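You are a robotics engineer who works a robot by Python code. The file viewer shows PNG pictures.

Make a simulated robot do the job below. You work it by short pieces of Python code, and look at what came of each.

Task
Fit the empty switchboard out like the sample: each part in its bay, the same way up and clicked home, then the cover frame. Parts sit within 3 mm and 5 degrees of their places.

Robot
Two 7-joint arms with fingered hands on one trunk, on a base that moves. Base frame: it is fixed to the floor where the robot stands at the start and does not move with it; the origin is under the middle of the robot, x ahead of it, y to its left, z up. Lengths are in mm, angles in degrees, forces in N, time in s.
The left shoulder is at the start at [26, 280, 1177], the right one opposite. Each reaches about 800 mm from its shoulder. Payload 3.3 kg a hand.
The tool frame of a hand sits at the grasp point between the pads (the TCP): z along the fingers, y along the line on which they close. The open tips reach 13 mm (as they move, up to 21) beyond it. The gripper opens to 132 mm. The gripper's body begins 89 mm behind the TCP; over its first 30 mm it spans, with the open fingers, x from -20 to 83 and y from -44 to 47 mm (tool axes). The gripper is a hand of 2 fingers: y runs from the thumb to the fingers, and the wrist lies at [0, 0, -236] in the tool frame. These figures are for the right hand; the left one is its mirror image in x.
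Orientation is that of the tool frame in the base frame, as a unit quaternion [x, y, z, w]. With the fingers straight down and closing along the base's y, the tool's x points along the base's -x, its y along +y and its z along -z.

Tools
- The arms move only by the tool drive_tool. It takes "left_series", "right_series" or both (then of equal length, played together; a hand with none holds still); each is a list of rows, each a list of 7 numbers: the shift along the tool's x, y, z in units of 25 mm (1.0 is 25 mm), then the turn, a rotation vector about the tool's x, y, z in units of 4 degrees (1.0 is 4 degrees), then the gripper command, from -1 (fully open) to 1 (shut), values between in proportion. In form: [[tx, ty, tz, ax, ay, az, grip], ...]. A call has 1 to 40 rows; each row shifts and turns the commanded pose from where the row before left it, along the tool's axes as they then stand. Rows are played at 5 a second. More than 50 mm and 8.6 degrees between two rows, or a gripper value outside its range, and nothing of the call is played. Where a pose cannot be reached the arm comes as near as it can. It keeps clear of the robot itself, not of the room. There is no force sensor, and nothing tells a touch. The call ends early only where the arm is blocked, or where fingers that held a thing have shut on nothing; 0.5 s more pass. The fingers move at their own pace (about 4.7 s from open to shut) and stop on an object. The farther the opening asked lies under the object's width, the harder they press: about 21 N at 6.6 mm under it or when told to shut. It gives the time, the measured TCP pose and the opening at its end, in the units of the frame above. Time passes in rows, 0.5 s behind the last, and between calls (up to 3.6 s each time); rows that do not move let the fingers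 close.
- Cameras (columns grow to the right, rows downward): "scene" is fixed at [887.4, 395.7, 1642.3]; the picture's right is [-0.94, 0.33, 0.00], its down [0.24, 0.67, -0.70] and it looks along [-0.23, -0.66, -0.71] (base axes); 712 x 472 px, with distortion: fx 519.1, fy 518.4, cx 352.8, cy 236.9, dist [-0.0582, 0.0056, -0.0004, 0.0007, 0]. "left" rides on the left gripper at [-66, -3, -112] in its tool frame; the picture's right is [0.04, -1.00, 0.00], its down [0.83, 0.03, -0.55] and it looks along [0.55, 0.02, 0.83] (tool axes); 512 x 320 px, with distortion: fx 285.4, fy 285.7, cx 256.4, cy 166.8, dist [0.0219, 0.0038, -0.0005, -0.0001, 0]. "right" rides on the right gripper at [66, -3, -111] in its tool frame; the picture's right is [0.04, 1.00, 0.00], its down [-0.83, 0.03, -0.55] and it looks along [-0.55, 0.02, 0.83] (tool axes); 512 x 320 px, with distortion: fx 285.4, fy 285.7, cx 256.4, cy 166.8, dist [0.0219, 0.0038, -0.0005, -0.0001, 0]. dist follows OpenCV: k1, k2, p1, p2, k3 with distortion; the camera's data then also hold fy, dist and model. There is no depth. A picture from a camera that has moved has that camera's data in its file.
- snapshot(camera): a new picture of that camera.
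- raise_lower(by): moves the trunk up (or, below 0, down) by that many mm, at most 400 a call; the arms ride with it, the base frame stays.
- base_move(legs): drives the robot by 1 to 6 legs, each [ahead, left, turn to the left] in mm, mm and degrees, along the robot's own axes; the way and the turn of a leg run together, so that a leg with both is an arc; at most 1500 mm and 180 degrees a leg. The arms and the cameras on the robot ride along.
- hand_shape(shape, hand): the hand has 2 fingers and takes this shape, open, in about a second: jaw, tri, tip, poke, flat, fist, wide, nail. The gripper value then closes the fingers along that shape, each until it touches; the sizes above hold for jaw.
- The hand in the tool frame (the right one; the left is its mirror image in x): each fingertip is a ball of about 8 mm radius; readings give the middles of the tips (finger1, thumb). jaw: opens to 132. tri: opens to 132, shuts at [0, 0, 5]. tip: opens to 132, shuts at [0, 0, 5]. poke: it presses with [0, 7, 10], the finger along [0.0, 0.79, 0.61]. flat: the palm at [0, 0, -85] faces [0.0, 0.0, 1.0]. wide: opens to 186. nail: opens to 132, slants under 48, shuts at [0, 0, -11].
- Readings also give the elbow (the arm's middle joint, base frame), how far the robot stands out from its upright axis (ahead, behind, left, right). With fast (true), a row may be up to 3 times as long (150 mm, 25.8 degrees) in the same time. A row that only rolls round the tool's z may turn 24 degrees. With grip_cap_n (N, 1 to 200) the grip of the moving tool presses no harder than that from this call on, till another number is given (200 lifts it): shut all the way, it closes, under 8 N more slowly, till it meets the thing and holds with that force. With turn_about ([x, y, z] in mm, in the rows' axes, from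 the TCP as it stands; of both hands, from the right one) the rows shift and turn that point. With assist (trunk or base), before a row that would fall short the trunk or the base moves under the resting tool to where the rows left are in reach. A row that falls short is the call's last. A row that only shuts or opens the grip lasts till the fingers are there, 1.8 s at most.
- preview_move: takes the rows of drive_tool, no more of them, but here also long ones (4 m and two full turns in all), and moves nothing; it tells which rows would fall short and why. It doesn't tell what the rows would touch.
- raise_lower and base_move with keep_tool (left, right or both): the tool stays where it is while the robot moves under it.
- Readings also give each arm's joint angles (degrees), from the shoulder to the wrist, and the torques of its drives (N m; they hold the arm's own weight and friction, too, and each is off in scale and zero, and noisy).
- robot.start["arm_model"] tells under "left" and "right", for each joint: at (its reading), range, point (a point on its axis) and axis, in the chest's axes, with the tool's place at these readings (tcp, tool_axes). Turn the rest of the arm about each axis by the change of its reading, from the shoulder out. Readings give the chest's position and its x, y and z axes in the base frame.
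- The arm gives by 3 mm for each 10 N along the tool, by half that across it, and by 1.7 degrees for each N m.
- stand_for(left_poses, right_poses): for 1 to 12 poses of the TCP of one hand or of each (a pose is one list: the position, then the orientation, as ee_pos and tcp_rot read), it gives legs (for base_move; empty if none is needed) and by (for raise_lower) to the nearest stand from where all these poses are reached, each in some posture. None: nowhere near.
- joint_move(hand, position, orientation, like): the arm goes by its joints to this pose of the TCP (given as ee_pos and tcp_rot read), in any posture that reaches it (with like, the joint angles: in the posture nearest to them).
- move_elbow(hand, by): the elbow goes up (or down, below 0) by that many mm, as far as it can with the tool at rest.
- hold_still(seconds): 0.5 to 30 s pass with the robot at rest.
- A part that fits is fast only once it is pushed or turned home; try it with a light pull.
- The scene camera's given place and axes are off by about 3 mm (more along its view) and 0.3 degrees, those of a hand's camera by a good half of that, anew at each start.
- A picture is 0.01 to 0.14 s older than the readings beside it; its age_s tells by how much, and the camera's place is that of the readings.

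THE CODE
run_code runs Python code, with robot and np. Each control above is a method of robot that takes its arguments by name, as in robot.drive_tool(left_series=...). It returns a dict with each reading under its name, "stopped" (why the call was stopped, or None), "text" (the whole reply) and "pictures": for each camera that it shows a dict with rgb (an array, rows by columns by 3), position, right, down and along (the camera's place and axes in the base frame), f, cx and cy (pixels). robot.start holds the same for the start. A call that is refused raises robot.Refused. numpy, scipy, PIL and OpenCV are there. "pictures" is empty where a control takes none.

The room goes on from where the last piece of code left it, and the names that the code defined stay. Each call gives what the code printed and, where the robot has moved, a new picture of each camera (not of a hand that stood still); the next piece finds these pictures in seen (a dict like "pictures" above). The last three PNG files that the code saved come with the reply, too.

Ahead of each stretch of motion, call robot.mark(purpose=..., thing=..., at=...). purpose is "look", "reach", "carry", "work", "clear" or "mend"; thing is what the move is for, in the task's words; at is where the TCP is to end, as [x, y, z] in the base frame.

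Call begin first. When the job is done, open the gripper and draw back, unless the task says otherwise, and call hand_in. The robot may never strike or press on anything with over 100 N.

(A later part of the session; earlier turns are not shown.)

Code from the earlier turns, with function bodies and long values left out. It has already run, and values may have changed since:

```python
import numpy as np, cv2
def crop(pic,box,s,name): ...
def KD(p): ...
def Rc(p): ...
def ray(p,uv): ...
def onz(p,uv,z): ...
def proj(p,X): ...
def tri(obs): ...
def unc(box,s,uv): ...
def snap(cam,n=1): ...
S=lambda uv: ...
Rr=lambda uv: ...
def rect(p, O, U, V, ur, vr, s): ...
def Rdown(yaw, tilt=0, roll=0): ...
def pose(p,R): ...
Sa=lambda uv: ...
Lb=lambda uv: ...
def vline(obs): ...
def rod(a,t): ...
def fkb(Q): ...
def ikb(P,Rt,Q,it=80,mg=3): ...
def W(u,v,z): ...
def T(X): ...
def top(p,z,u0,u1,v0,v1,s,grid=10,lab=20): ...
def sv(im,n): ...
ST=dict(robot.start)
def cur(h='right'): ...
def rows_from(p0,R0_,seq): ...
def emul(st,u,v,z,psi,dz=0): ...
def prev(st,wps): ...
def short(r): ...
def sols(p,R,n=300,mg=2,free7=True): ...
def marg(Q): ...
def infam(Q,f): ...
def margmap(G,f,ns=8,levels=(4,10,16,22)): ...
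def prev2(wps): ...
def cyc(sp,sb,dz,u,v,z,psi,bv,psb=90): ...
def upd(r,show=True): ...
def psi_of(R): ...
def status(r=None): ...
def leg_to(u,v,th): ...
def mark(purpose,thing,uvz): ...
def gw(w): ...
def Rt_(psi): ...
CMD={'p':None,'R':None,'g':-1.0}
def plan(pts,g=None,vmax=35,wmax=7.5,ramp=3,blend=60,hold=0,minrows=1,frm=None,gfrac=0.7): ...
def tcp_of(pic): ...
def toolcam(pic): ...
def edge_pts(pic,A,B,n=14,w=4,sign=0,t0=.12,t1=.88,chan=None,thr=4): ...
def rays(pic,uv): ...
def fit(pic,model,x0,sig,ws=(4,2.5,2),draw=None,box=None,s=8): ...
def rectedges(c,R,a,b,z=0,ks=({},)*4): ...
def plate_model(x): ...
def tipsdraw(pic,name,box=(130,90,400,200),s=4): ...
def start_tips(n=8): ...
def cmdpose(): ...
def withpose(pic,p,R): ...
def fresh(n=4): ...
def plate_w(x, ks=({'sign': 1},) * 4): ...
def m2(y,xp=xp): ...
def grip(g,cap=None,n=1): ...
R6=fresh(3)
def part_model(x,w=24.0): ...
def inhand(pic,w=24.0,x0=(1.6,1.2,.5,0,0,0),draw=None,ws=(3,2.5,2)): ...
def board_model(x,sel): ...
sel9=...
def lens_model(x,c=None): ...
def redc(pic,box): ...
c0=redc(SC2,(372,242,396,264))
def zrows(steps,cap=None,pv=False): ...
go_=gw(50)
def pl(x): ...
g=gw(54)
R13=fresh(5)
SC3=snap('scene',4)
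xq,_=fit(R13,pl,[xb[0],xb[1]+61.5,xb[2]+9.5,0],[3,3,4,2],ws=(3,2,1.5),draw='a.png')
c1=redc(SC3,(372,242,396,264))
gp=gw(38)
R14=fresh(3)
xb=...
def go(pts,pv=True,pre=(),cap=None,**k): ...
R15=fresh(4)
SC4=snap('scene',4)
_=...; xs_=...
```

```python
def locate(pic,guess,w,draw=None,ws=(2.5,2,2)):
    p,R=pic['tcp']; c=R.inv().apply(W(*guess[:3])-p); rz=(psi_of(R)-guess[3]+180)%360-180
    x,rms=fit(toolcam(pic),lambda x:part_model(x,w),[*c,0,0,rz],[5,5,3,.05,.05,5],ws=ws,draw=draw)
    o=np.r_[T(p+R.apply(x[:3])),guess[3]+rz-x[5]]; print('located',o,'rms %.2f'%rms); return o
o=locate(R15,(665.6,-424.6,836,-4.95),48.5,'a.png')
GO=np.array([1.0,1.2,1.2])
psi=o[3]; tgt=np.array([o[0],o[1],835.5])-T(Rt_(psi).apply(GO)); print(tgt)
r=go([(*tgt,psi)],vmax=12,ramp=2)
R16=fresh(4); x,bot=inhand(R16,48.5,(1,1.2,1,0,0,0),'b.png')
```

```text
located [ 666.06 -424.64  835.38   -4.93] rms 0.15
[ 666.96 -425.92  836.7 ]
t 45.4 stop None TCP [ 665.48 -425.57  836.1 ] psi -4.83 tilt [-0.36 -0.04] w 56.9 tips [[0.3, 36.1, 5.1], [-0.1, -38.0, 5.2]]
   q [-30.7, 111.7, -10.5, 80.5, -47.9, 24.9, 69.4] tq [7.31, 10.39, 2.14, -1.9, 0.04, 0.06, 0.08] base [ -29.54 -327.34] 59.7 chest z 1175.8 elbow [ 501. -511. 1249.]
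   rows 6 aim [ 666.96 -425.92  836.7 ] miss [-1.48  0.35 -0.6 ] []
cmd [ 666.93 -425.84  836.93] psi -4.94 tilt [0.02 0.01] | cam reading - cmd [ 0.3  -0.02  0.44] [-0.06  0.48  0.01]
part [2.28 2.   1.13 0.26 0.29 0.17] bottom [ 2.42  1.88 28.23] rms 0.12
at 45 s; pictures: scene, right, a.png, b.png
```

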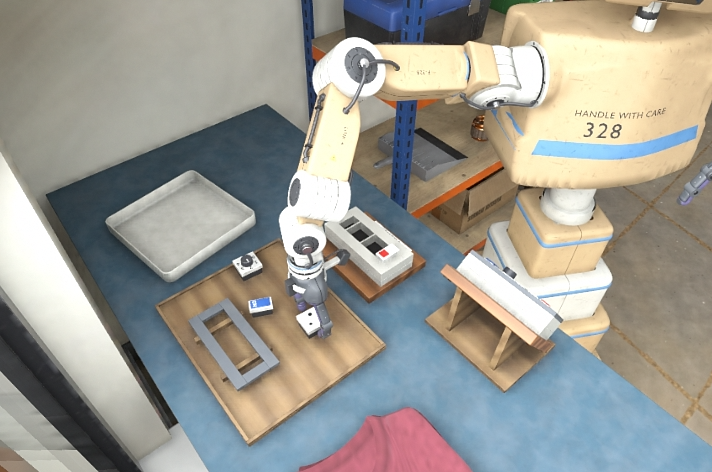

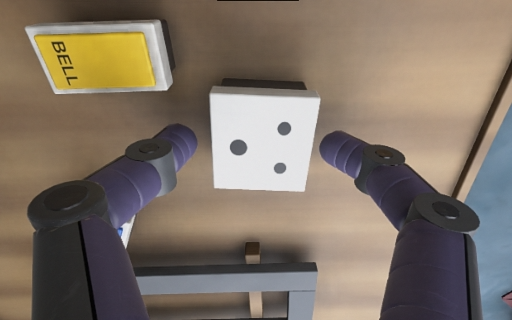

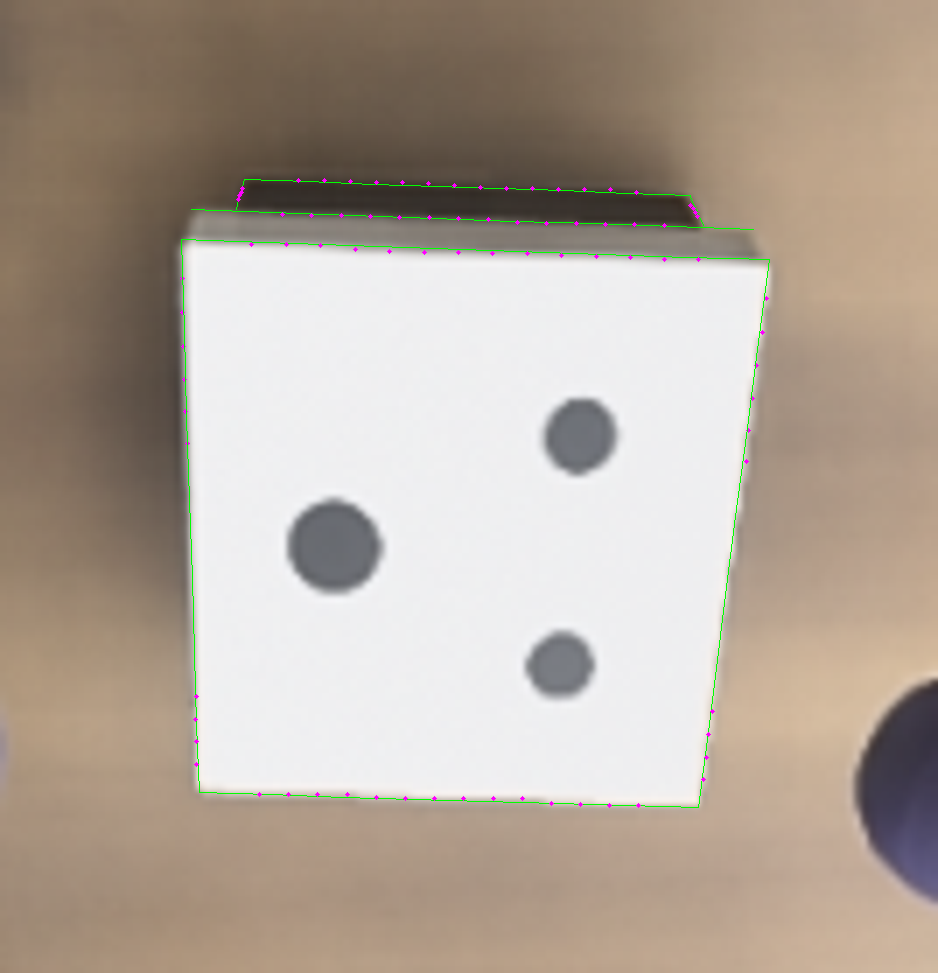

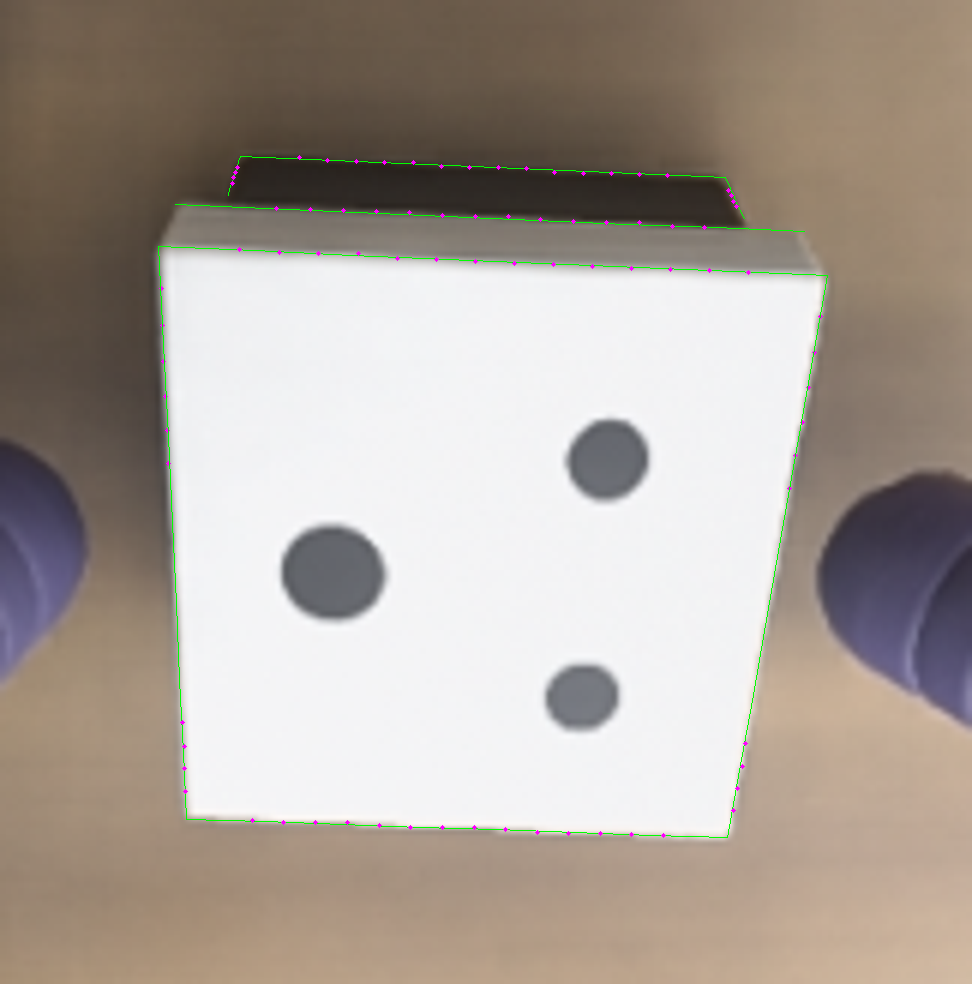

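```python
r=grip(1.0,12,2)
R17=fresh(3); x,bot=inhand(R17,48.5,(2.3,1.2,.5,0,0,0))
if 37<ST['right_grip_width']<46:
    mark('carry','socket part',(465,-477,875))
    r=go([(667,-426,910,0),(465,-476.8,912,88),(465,-476.8,901,90)],vmax=26,ramp=3,blend=40)
    R18=fresh(5); x,bot=inhand(R18,48.5,x,'a.png')
    sv(top(R18,860,400,520,-540,-400,8,5,10),'b.png')
```

```text
t 46.7 stop None TCP [ 665.51 -425.48  836.1 ] psi -4.83 tilt [-0.36 -0.04] w 40.1 tips [[0.0, 28.3, 5.3], [0.4, -28.0, 5.5]]
   q [-30.7, 111.7, -10.5, 80.5, -47.9, 24.9, 69.4] tq [8.35, 9.93, 1.92, -1.61, -0.05, -0.03, 0.12] base [ -29.54 -327.34] 59.7 chest z 1175.7 elbow [ 501. -511. 1249.]
cmd [ 667.2  -425.98  837.18] psi -4.93 tilt [-0. -0.] | cam reading - cmd [0.17 0.22 0.29] [-0.08  0.46 -0.01]
part [ 2.52  1.4   0.66  0.18 -0.39  0.36] bottom [ 2.34  1.32 27.76] rms 0.12
t 50.7 stop None TCP [ 464.07 -477.52  901.2 ] psi 89.95 tilt [-0.1   0.35] w 39.9 tips [[0.0, 28.3, 5.3], [0.4, -28.0, 5.5]]
   q [18.7, 135.7, -58.6, 141.4, -36.7, 5.7, -6.7] tq [0.52, 8.1, 1.68, 0.07, -0.08, 0.04, 0.14] base [ -29.54 -327.34] 59.7 chest z 1177.0 elbow [ 396. -590. 1366.]
   rows 18 aim [ 465.  -476.8  901. ] miss [-0.93 -0.72  0.2 ] []
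cmd [ 464.82 -476.19  901.02] psi 89.99 tilt [ 0.03 -0.  ] | cam reading - cmd [-1.6  -0.67  1.6 ] [-0.28 -0.09  0.07]
part [2.36 1.11 0.86 1.11 0.42 0.72] bottom [ 2.56  0.58 27.95] rms 0.22
at 51 s; pictures: scene, right, a.png, b.png
```

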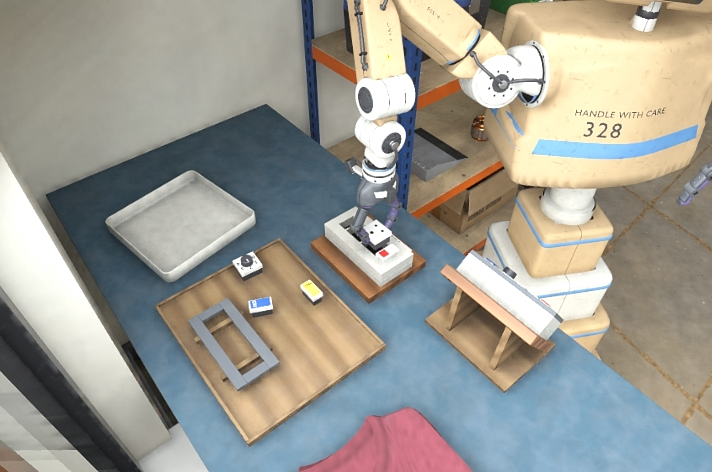

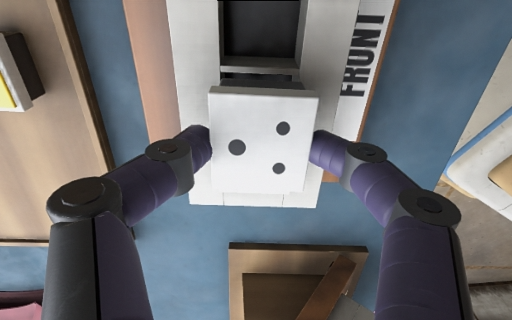

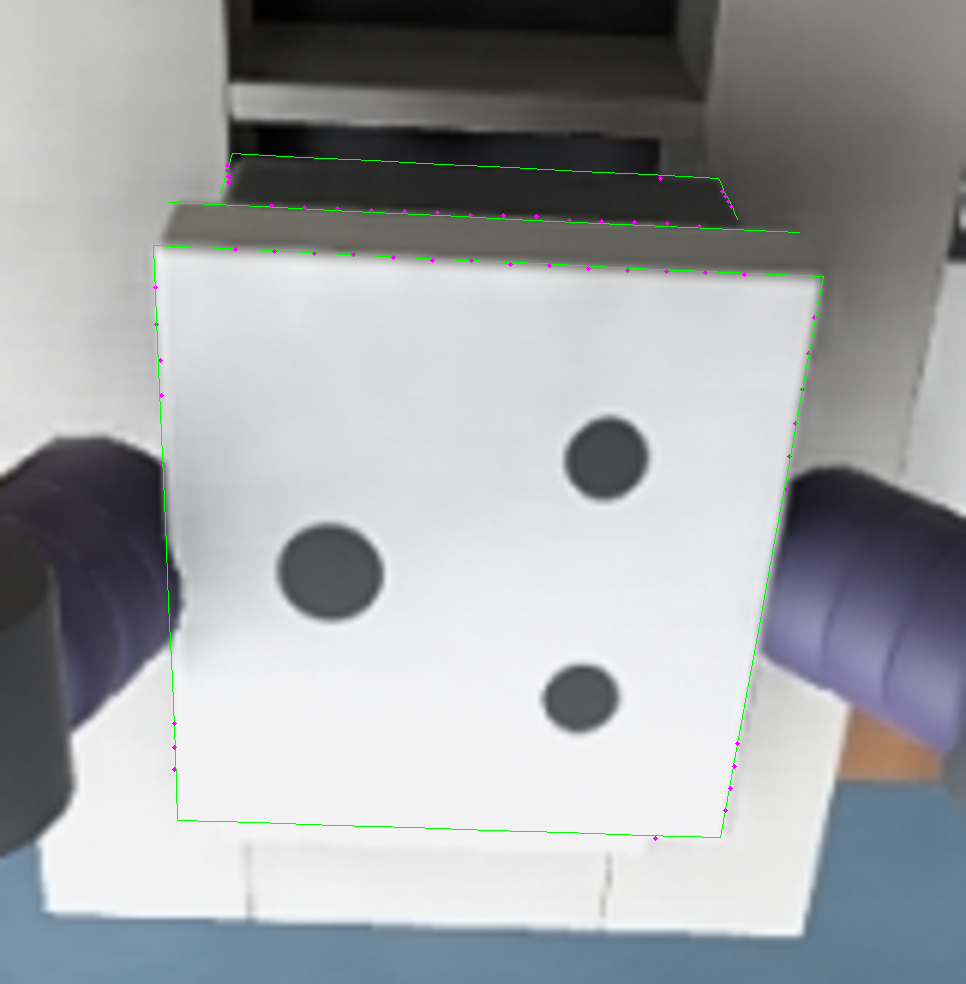

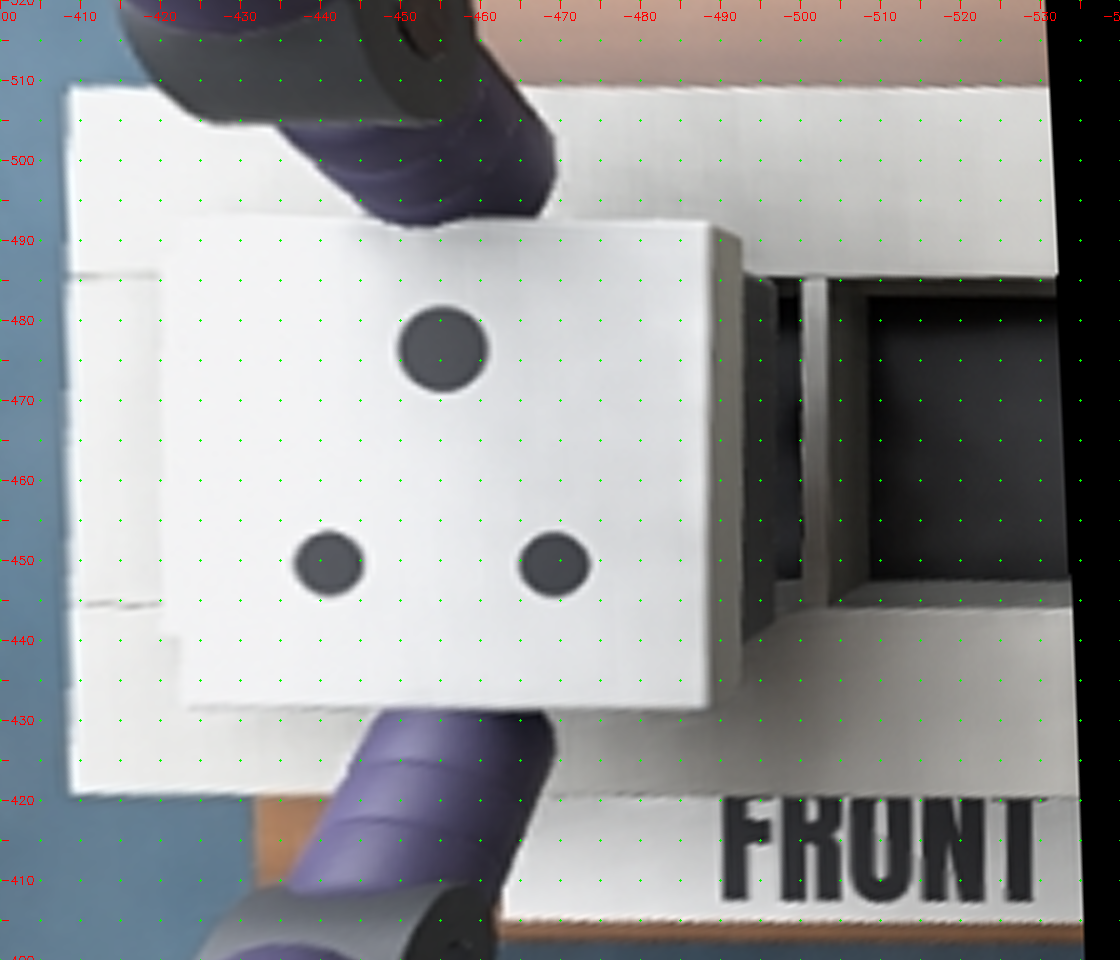

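```python
def blob(pic,c,r=12):
    g=pic['rgb'][c[1]-r:c[1]+r+1,c[0]-r:c[0]+r+1].astype(float).mean(2); w=np.clip(((g.max()+g.min())/2-g)/30+.5,0,1); yy,xx=np.mgrid[c[1]-r:c[1]+r+1,c[0]-r:c[0]+r+1]
    return np.array([(w*xx).sum(),(w*yy).sum()])/w.sum()
HO=[(237,147),(283,128),(278,168)]
print([blob(R18,c)-blob(R17,c) for c in HO])
selS=[('u',20.63,-24,-5,0),('u',-20.63,-24,-8,0),('u',44.2,-22,25,0),('u',-44.2,73,90,0),('v',1.6,-16,16,1),('v',-1.6,-16,16,-1),('v',93.1,-38,38,0)]
def bfit(pic,sel,x0,draw=None,ws=(3,1.5,1.5)):
    xb,e=fit(pic,lambda x:board_model(x,sel),x0,[5,5,5,3],ws=ws,draw=draw); print('board',xb,'rms %.2f'%e); return xb
xb=bfit(R18,selS,[464.8,-501.9,860,0],'a.png')
bot=np.array([2.5,1.25,27.8])
psi=90.3; tgt=np.array([xb[0],xb[1]+24.5,863.5])-T(Rt_(psi).apply(bot)); print(tgt)
tgt[:2]=.5*tgt[:2]+.5*(np.array([463.6,-479.1])-T(Rt_(psi).apply(bot))[:2])
r=go([(*tgt,psi)],vmax=6,ramp=1)
R19=fresh(5); print([blob(R19,c)-blob(R17,c) for c in HO])
xb=bfit(R19,selS,[464.4,-502.5,860,0],'b.png'); p,R=cur(); print('bottom - bay',T(p+R.apply(bot))-xb[:3]-[0,24.5,0])
```

```text
[array([-0.12, -0.07]), array([-0.12,  0.02]), array([-0.13,  0.02])]
board [ 464.81 -501.91  860.39   -0.21] rms 0.10
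[ 466.05 -474.9   891.3 ]
t 51.9 stop None TCP [ 465.15 -476.    891.4 ] psi 90.36 tilt [-0.16  0.03] w 39.9 tips [[0.0, 28.3, 5.3], [0.4, -28.0, 5.5]]
   q [17.9, 133.3, -58.9, 140.8, -36.7, 3.7, -7.0] tq [0.15, 7.97, 1.62, -0.5, -0.12, 0.03, 0.1] base [ -29.54 -327.34] 59.7 chest z 1177.0 elbow [ 405. -589. 1356.]
   rows 3 aim [ 465.44 -475.75  891.3 ] miss [-0.29 -0.25  0.1 ] []
cmd [ 465.46 -475.9   891.52] psi 90.31 tilt [0.01 0.01] | cam reading - cmd [-1.41  1.3   1.12] [-0.2  -0.1   0.03]
[array([-0.12, -0.07]), array([-0.12,  0.02]), array([-0.12,  0.01])]
board [ 464.7  -503.02  860.94   -0.23] rms 0.11
bottom - bay [-0.48  0.12  2.77]
at 52 s; pictures: scene, right, a.png, b.png
```

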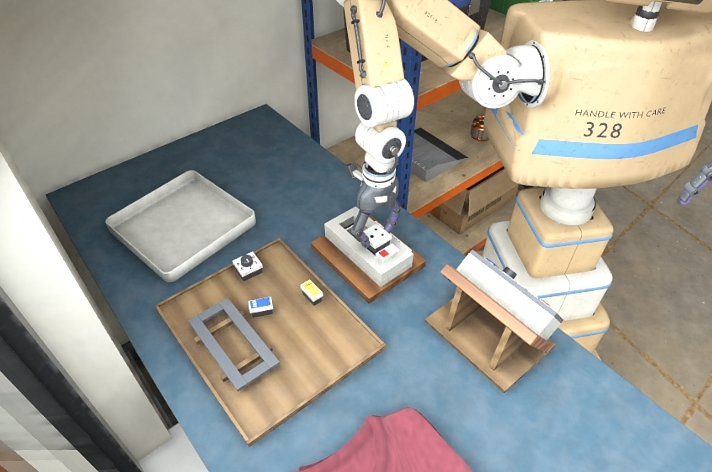

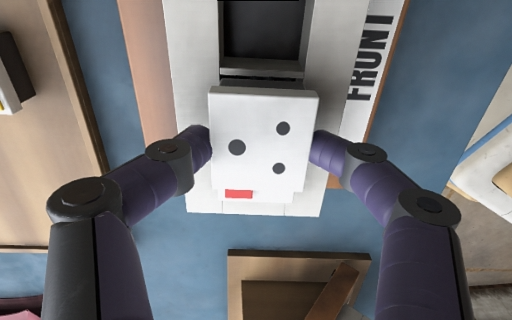

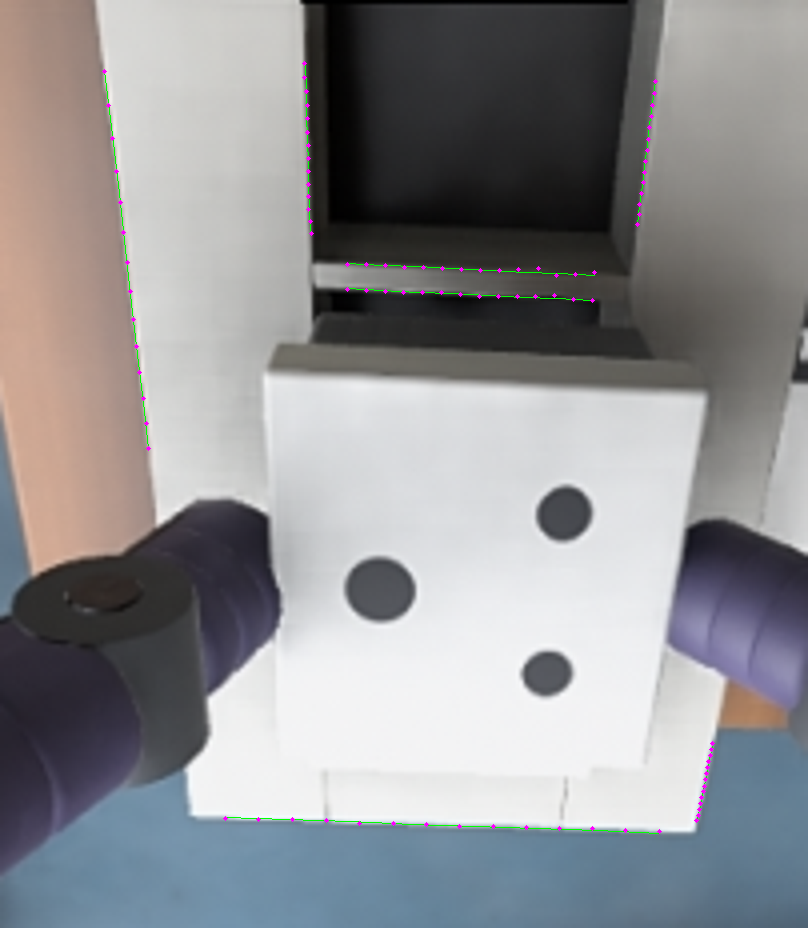

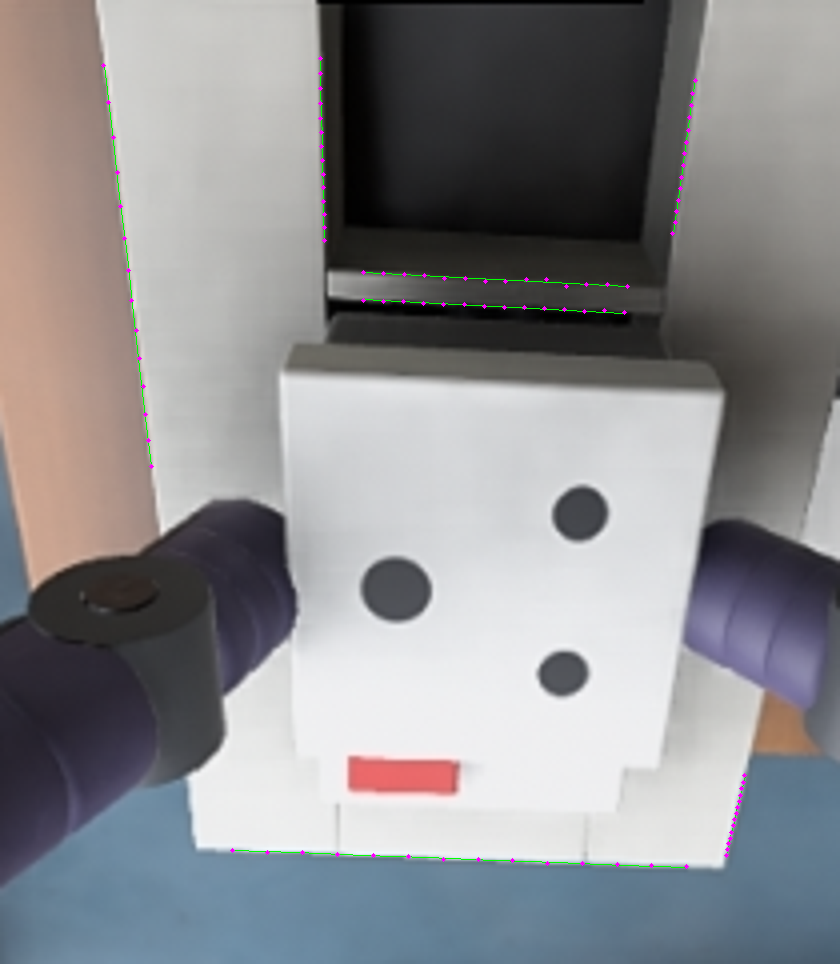

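```python
r=go([(465.7,-476.3,888,90.1),(465.7,-476.3,875.5,90.1)],vmax=4,ramp=1,blend=2)
R20=fresh(4); print([blob(R20,c)-blob(R17,c) for c in HO])
selS2=[s for s in selS if s[:2]!=('v',1.6)]
xb=bfit(R20,selS2,[464.4,-503,859.8,0],'b.png'); p,R=cur(); print('bottom - bay',T(p+R.apply(bot))-xb[:3]-[0,24.5,0])
SC2=snap('scene',4); crop(SC2,(350,215,415,275),14,'c.png')
```

```text
t 53.3 stop None TCP [ 465.47 -477.18  875.9 ] psi 90.04 tilt [-0.32  0.06] w 39.9 tips [[0.0, 28.3, 5.3], [-0.3, -27.1, 4.8]]
   q [17.1, 130.2, -60.4, 139.8, -36.4, 0.9, -7.3] tq [0.17, 7.96, 0.98, -0.02, -0.3, 0.1, 0.12] base [ -29.54 -327.34] 59.7 chest z 1177.0 elbow [ 415. -592. 1346.]
   rows 6 aim [ 465.7 -476.3  875.5] miss [-0.23 -0.88  0.4 ] []
cmd [ 466.14 -476.59  875.67] psi 90.10 tilt [-0.01  0.  ] | cam reading - cmd [-2.53  1.49  2.89] [-0.28 -0.03  0.19]
[array([0.05, 0.44]), array([-0.02,  0.19]), array([0.09, 0.14])]
board [ 465.26 -503.37  860.2    -0.13] rms 0.07
bottom - bay [ -0.37  -0.22 -12.33]
at 53 s; pictures: scene, right, b.png, c.png
```

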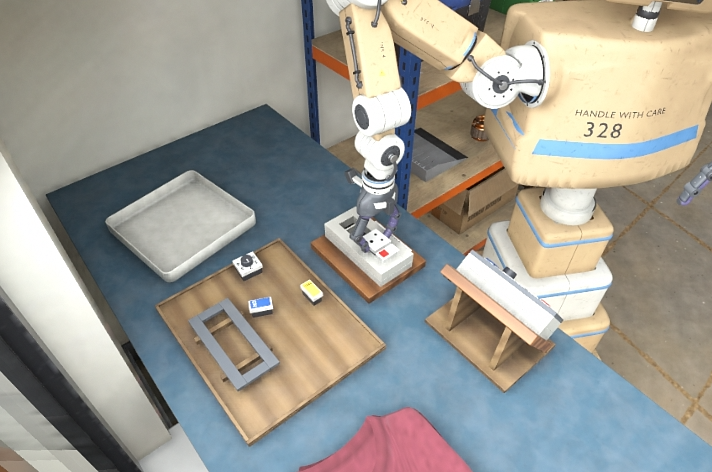

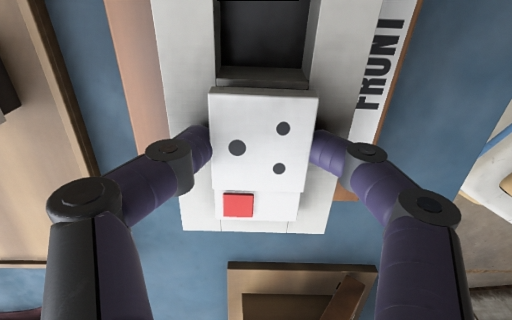

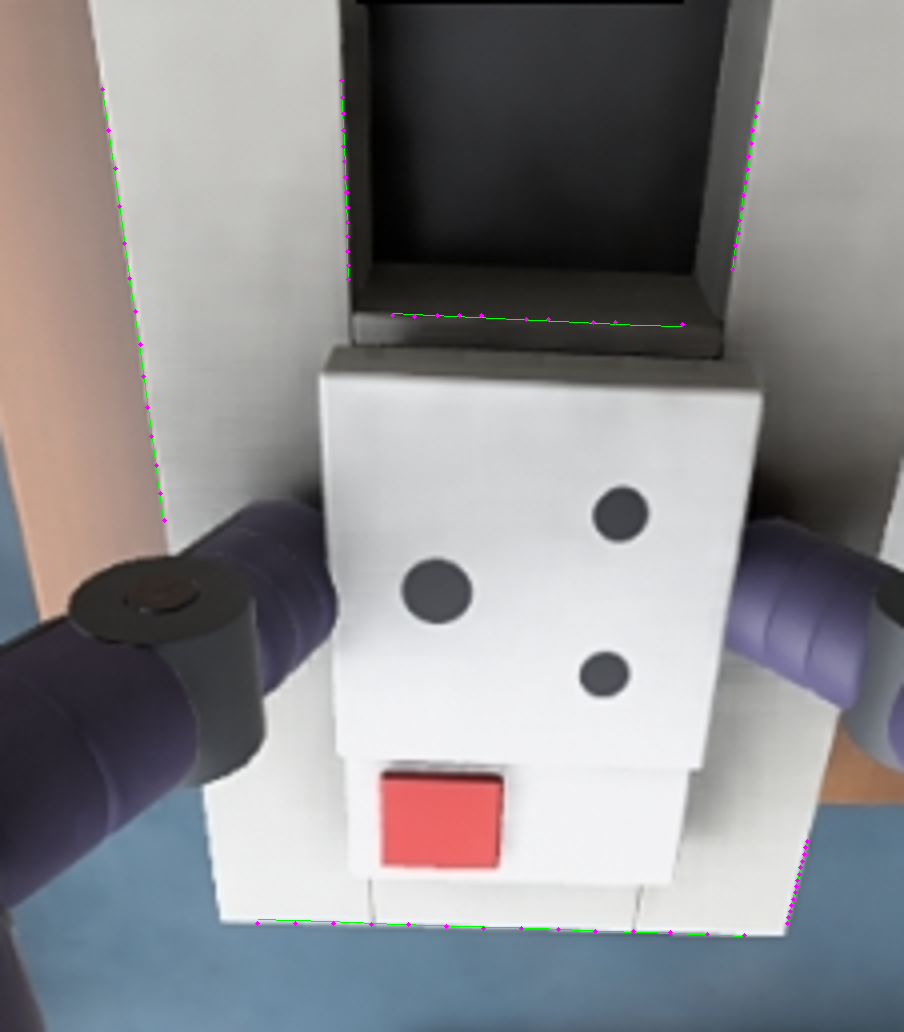

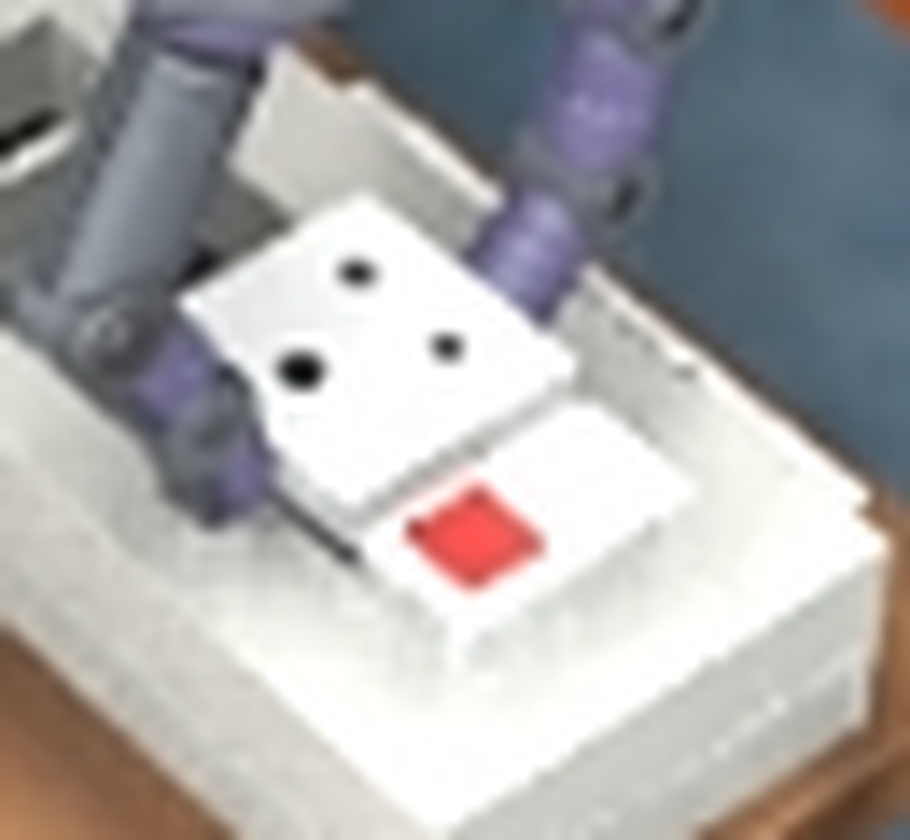

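```python
mark('work','socket part (press home)',(465.5,-477,874))
r=zrows([(0,0,0,go_),(0,0,8,go_),(-.5,-.5,8,go_),(0,0,3,gw(40)),(0,0,0,1)]+[(0,0,d,1) for d in (-4,-3.5,-3,-3,-3,-2.5,-2,-1)],cap=200)
R21=fresh(4); SC2=snap('scene',4); crop(SC2,(350,215,415,275),14,'c.png'); crop(R21,(170,30,370,240),5,'a.png')
```

```text
t 58.3 stop None TCP [ 465.28 -475.94  885.1 ] psi 89.95 tilt [0.25 0.04] w 0.0 tips [[0.2, 6.0, 4.2], [-0.7, -4.9, 2.9]]
   q [17.6, 131.5, -59.8, 139.8, -36.7, 2.0, -7.2] tq [-3.85, 0.06, -1.17, 2.71, 0.46, 0.71, 0.11] base [ -29.54 -327.34] 59.7 chest z 1176.6 elbow [ 413. -589. 1351.]
   []
cmd [ 464.65 -477.23  872.17] psi 90.09 tilt [-0. -0.] | cam reading - cmd [-1.35  1.63 14.33] [ 0.27 -0.    0.2 ]
at 58 s; pictures: scene, right, c.png, a.png
```

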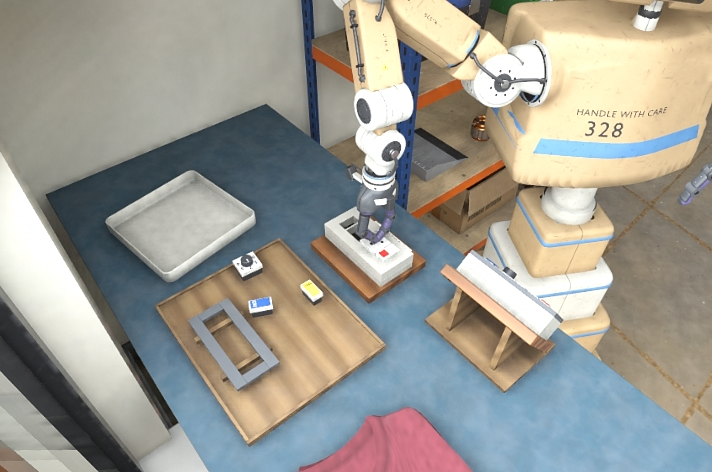

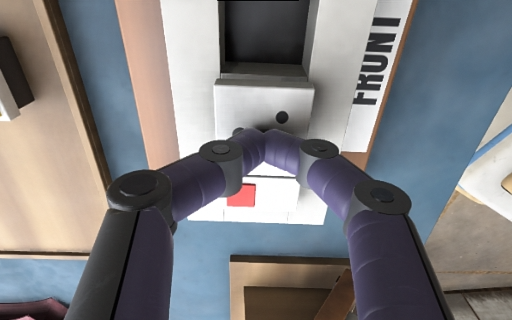

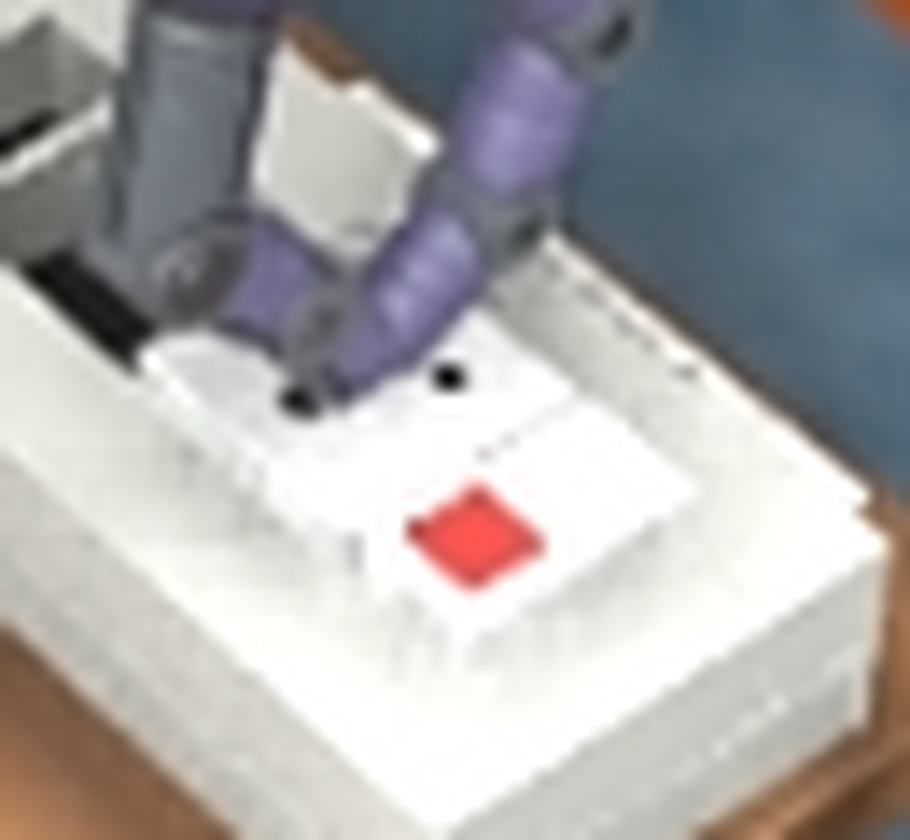

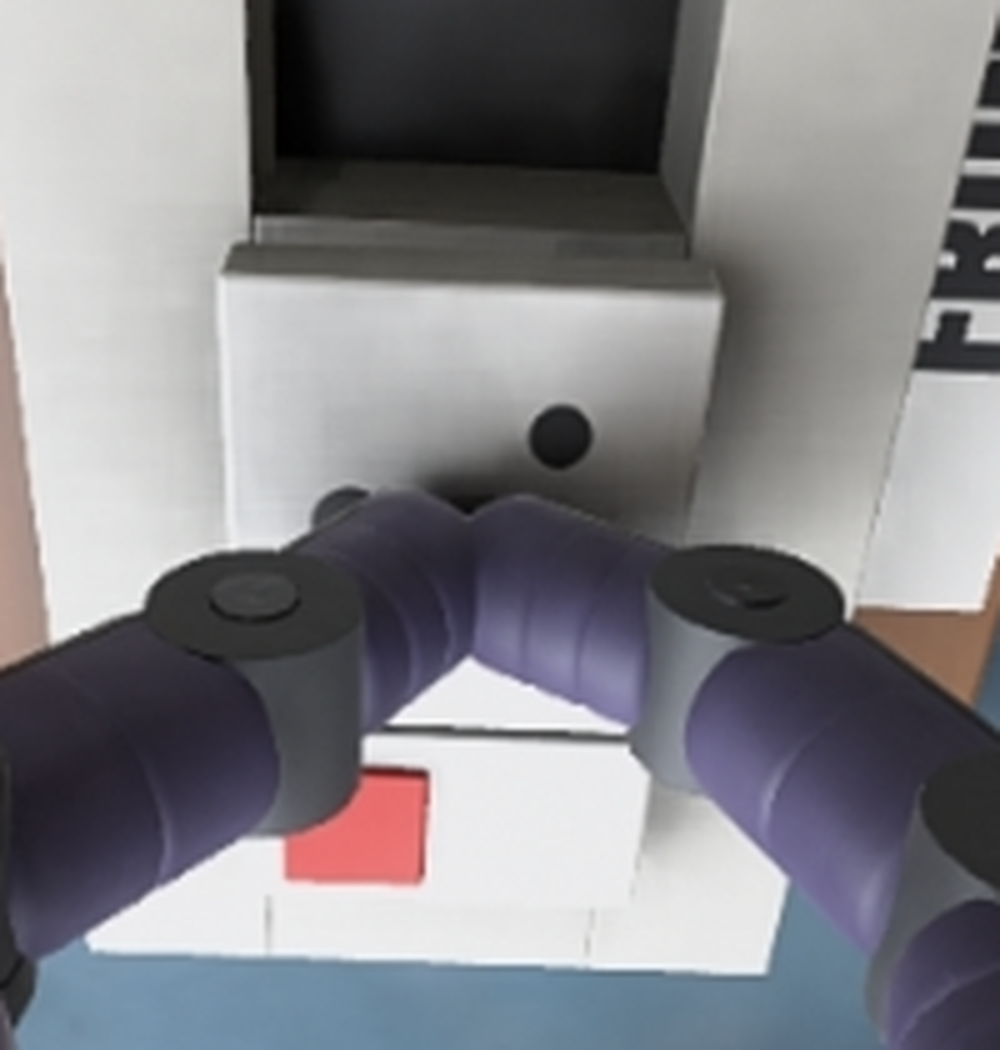

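```python
mark('work','socket part (light pull check)',(465.8,-476.8,877))
g=gw(53)
r=zrows([(0,0,8,1),(1.2,.3,9,1),(0,0,0,g),(0,0,-6,g),(0,0,-6,g),(0,0,-3.8,g),(0,0,0,gp),(0,0,0,gp),(0,0,1.5,gp),(0,0,1.5,gp)],cap=4)
R22=fresh(3); SC3=snap('scene',4); crop(SC3,(350,215,415,275),14,'c.png'); crop(R22,(170,30,370,240),5,'a.png')
print(blob(SC2,(382,241),3),blob(SC3,(382,241),3))
```

```text
t 62.2 stop None TCP [ 465.59 -476.26  876.6 ] psi 89.95 tilt [-0.32  0.06] w 43.1 tips [[0.1, 29.5, 4.9], [0.0, -27.7, 3.7]]
   q [17.4, 130.2, -60.4, 139.6, -36.6, 1.1, -7.4] tq [1.0, 9.48, 0.97, -0.12, -0.74, -0.07, 0.08] base [ -29.54 -327.34] 59.7 chest z 1176.9 elbow [ 416. -589. 1343.]
   []
cmd [ 466.09 -476.62  875.92] psi 90.11 tilt [0.   0.01] | cam reading - cmd [-1.58  1.71  2.53] [-0.38 -0.18  0.14]
[380.32 239.85] [381.5 241.5]
at 62 s; pictures: scene, right, c.png, a.png
```

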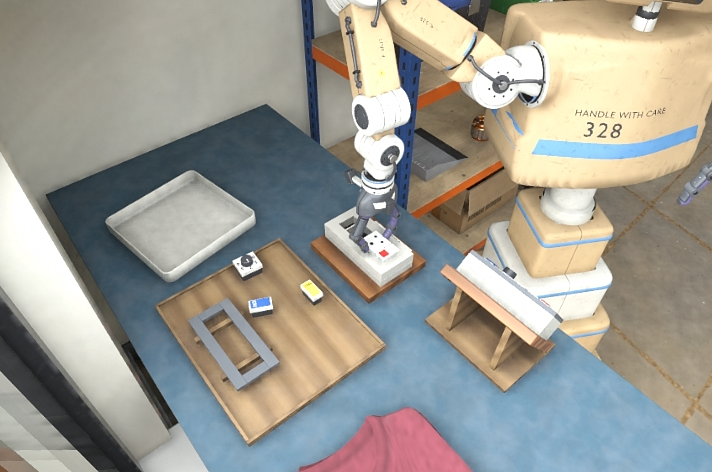

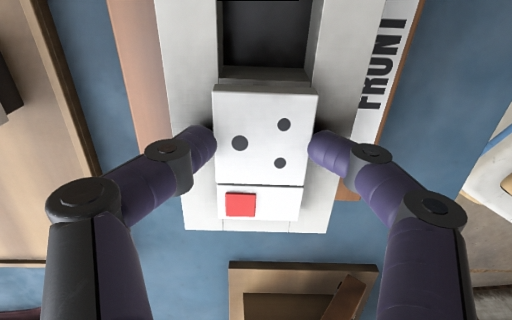

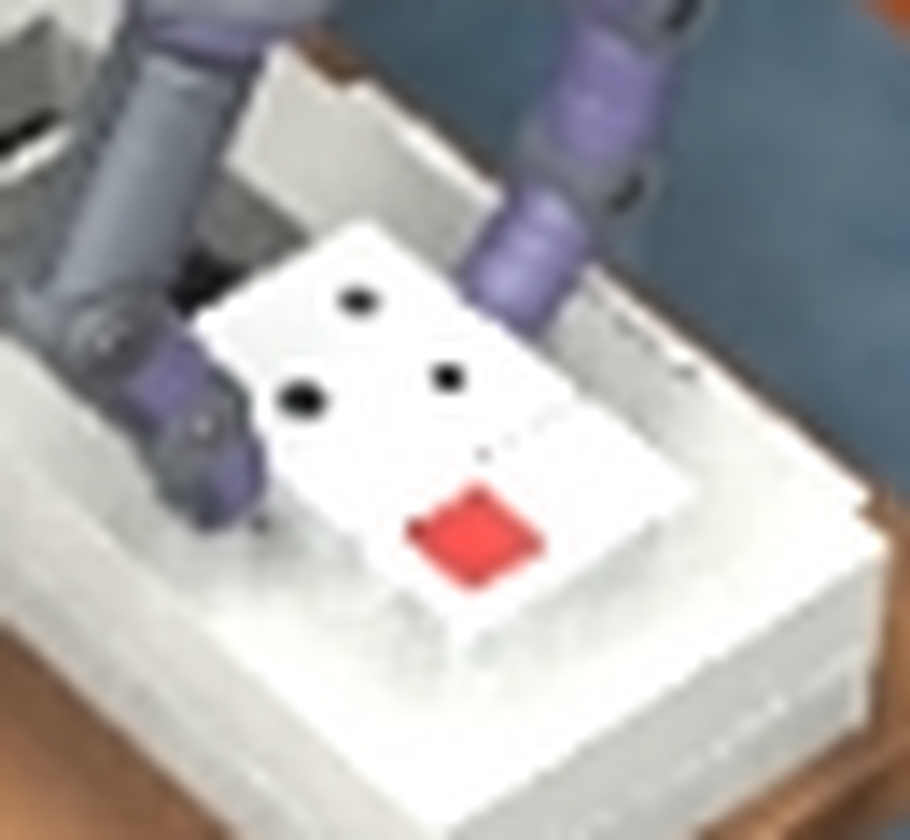

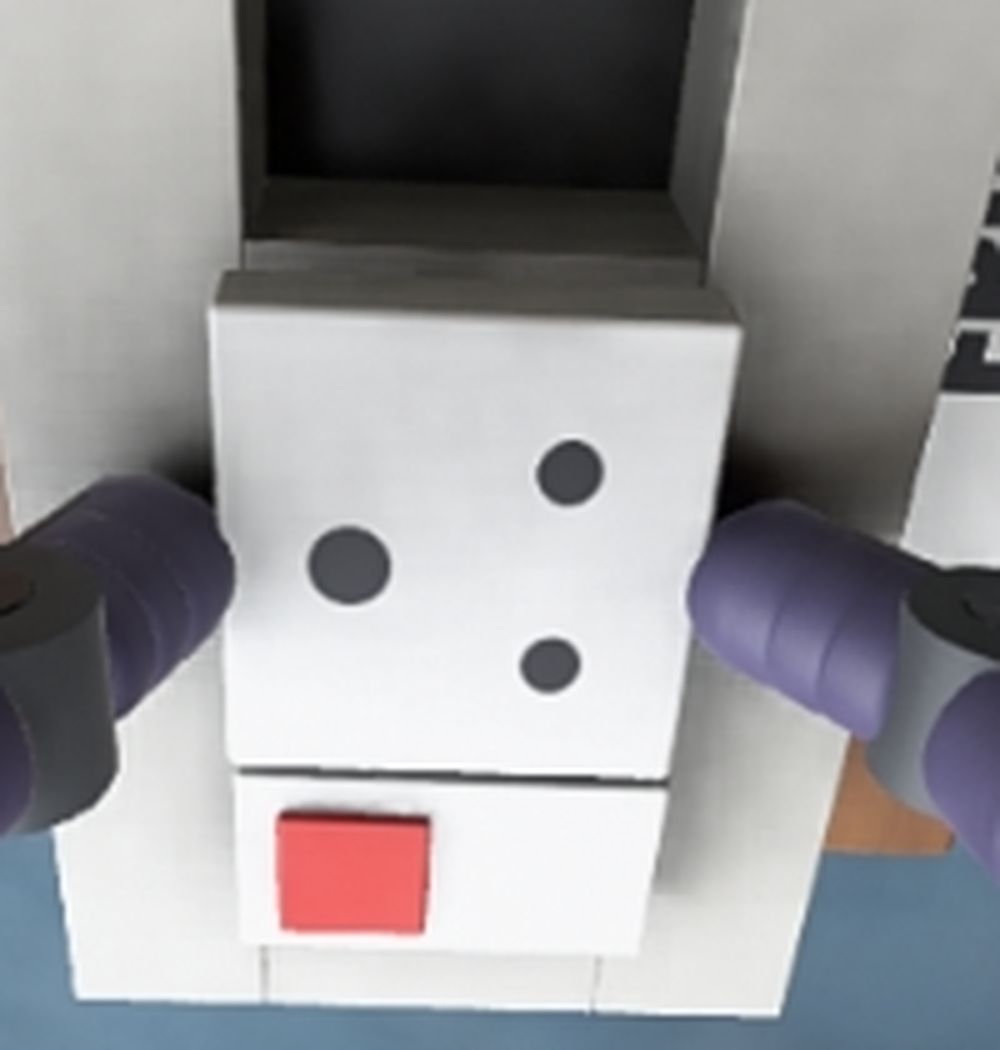

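```python
mark('reach','dial (regulator) part',(688,-624,837))
r=go([(466.5,-477,912,95),(665,-610,912,170),(688,-623.5,880,175)],pre=[(0,0,1.5,gp),(0,0,1.5,gw(46))],g=gw(58),vmax=30,ramp=2,blend=35,cap=12)
R23=fresh(4)
sv(top(R23,835.4,645,735,-670,-580,10,5,10),'a.png')
```

```text
t 66.0 stop None TCP [ 687.99 -623.94  881.2 ] psi 175.06 tilt [-0.25 -0.06] w 57.2 tips [[0.1, 37.6, 5.5], [0.3, -37.0, 4.8]]
   q [-5.5, 115.3, -67.1, 67.4, -19.9, 46.6, -120.1] tq [1.67, 14.01, 0.6, -3.49, 0.07, -0.12, 0.09] base [ -29.63 -327.3 ] 59.7 chest z 1178.0 elbow [ 474. -561. 1277.]
   rows 17 aim [ 688.  -623.5  880. ] miss [-0.01 -0.44  1.2 ] []
cmd [ 687.87 -623.02  880.27] psi 175.01 tilt [ 0. -0.] | cam reading - cmd [-1.78 -1.02  2.57] [-0.11 -0.02 -0.02]
at 66 s; pictures: scene, right, a.png
```

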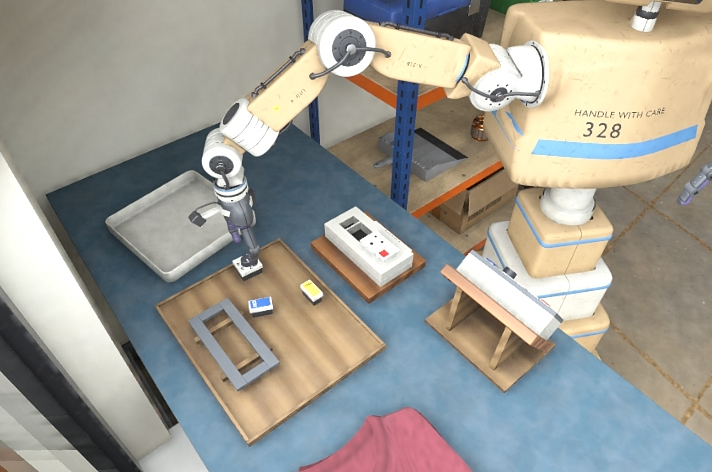

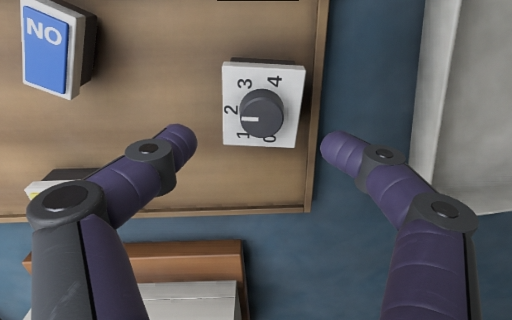

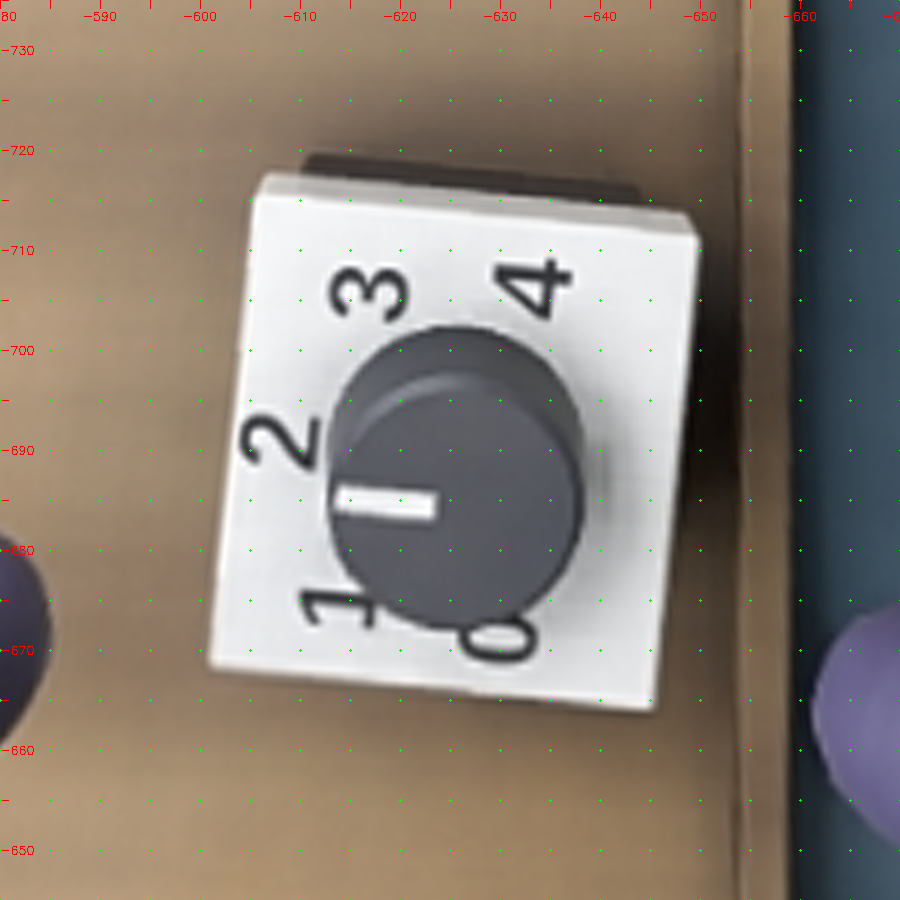

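```python
o=locate(R23,(689.7,-625.3,834.5,174.5),48.5,'a.png')
psi=o[3]; tgt=np.array([o[0],o[1],.5*(835.3+o[2])])-T(Rt_(psi).apply(GO)); print(tgt)
r=go([(*tgt,psi)],vmax=12,ramp=2)
R24=fresh(4); x,bot=inhand(R24,48.5,(1,1.2,1.5,0,0,0),'b.png')
```

```text
located [ 689.23 -625.34  833.6   174.33] rms 0.18
[ 688.35 -624.05  835.65]
t 67.6 stop None TCP [ 688.63 -624.81  833.7 ] psi 174.59 tilt [-0.14 -0.09] w 57.2 tips [[0.1, 37.6, 5.5], [0.3, -37.0, 4.8]]
   q [-10.3, 108.4, -62.9, 63.2, -19.2, 43.6, -119.7] tq [2.77, 13.89, -0.2, -3.24, 0.1, -0.01, 0.09] base [ -29.54 -327.34] 59.7 chest z 1178.0 elbow [ 485. -564. 1241.]
   rows 6 aim [ 688.35 -624.05  835.65] miss [ 0.28 -0.76 -1.95] []
cmd [ 688.22 -624.03  835.93] psi 174.32 tilt [-0. -0.] | cam reading - cmd [ 0.8   0.67 -0.47] [-0.24 -0.22 -0.2 ]
part [ 0.87  2.73 -0.25 -0.13 -2.12  0.16] bottom [-0.13  2.79 26.83] rms 0.12
at 68 s; pictures: scene, right, a.png, b.png
```

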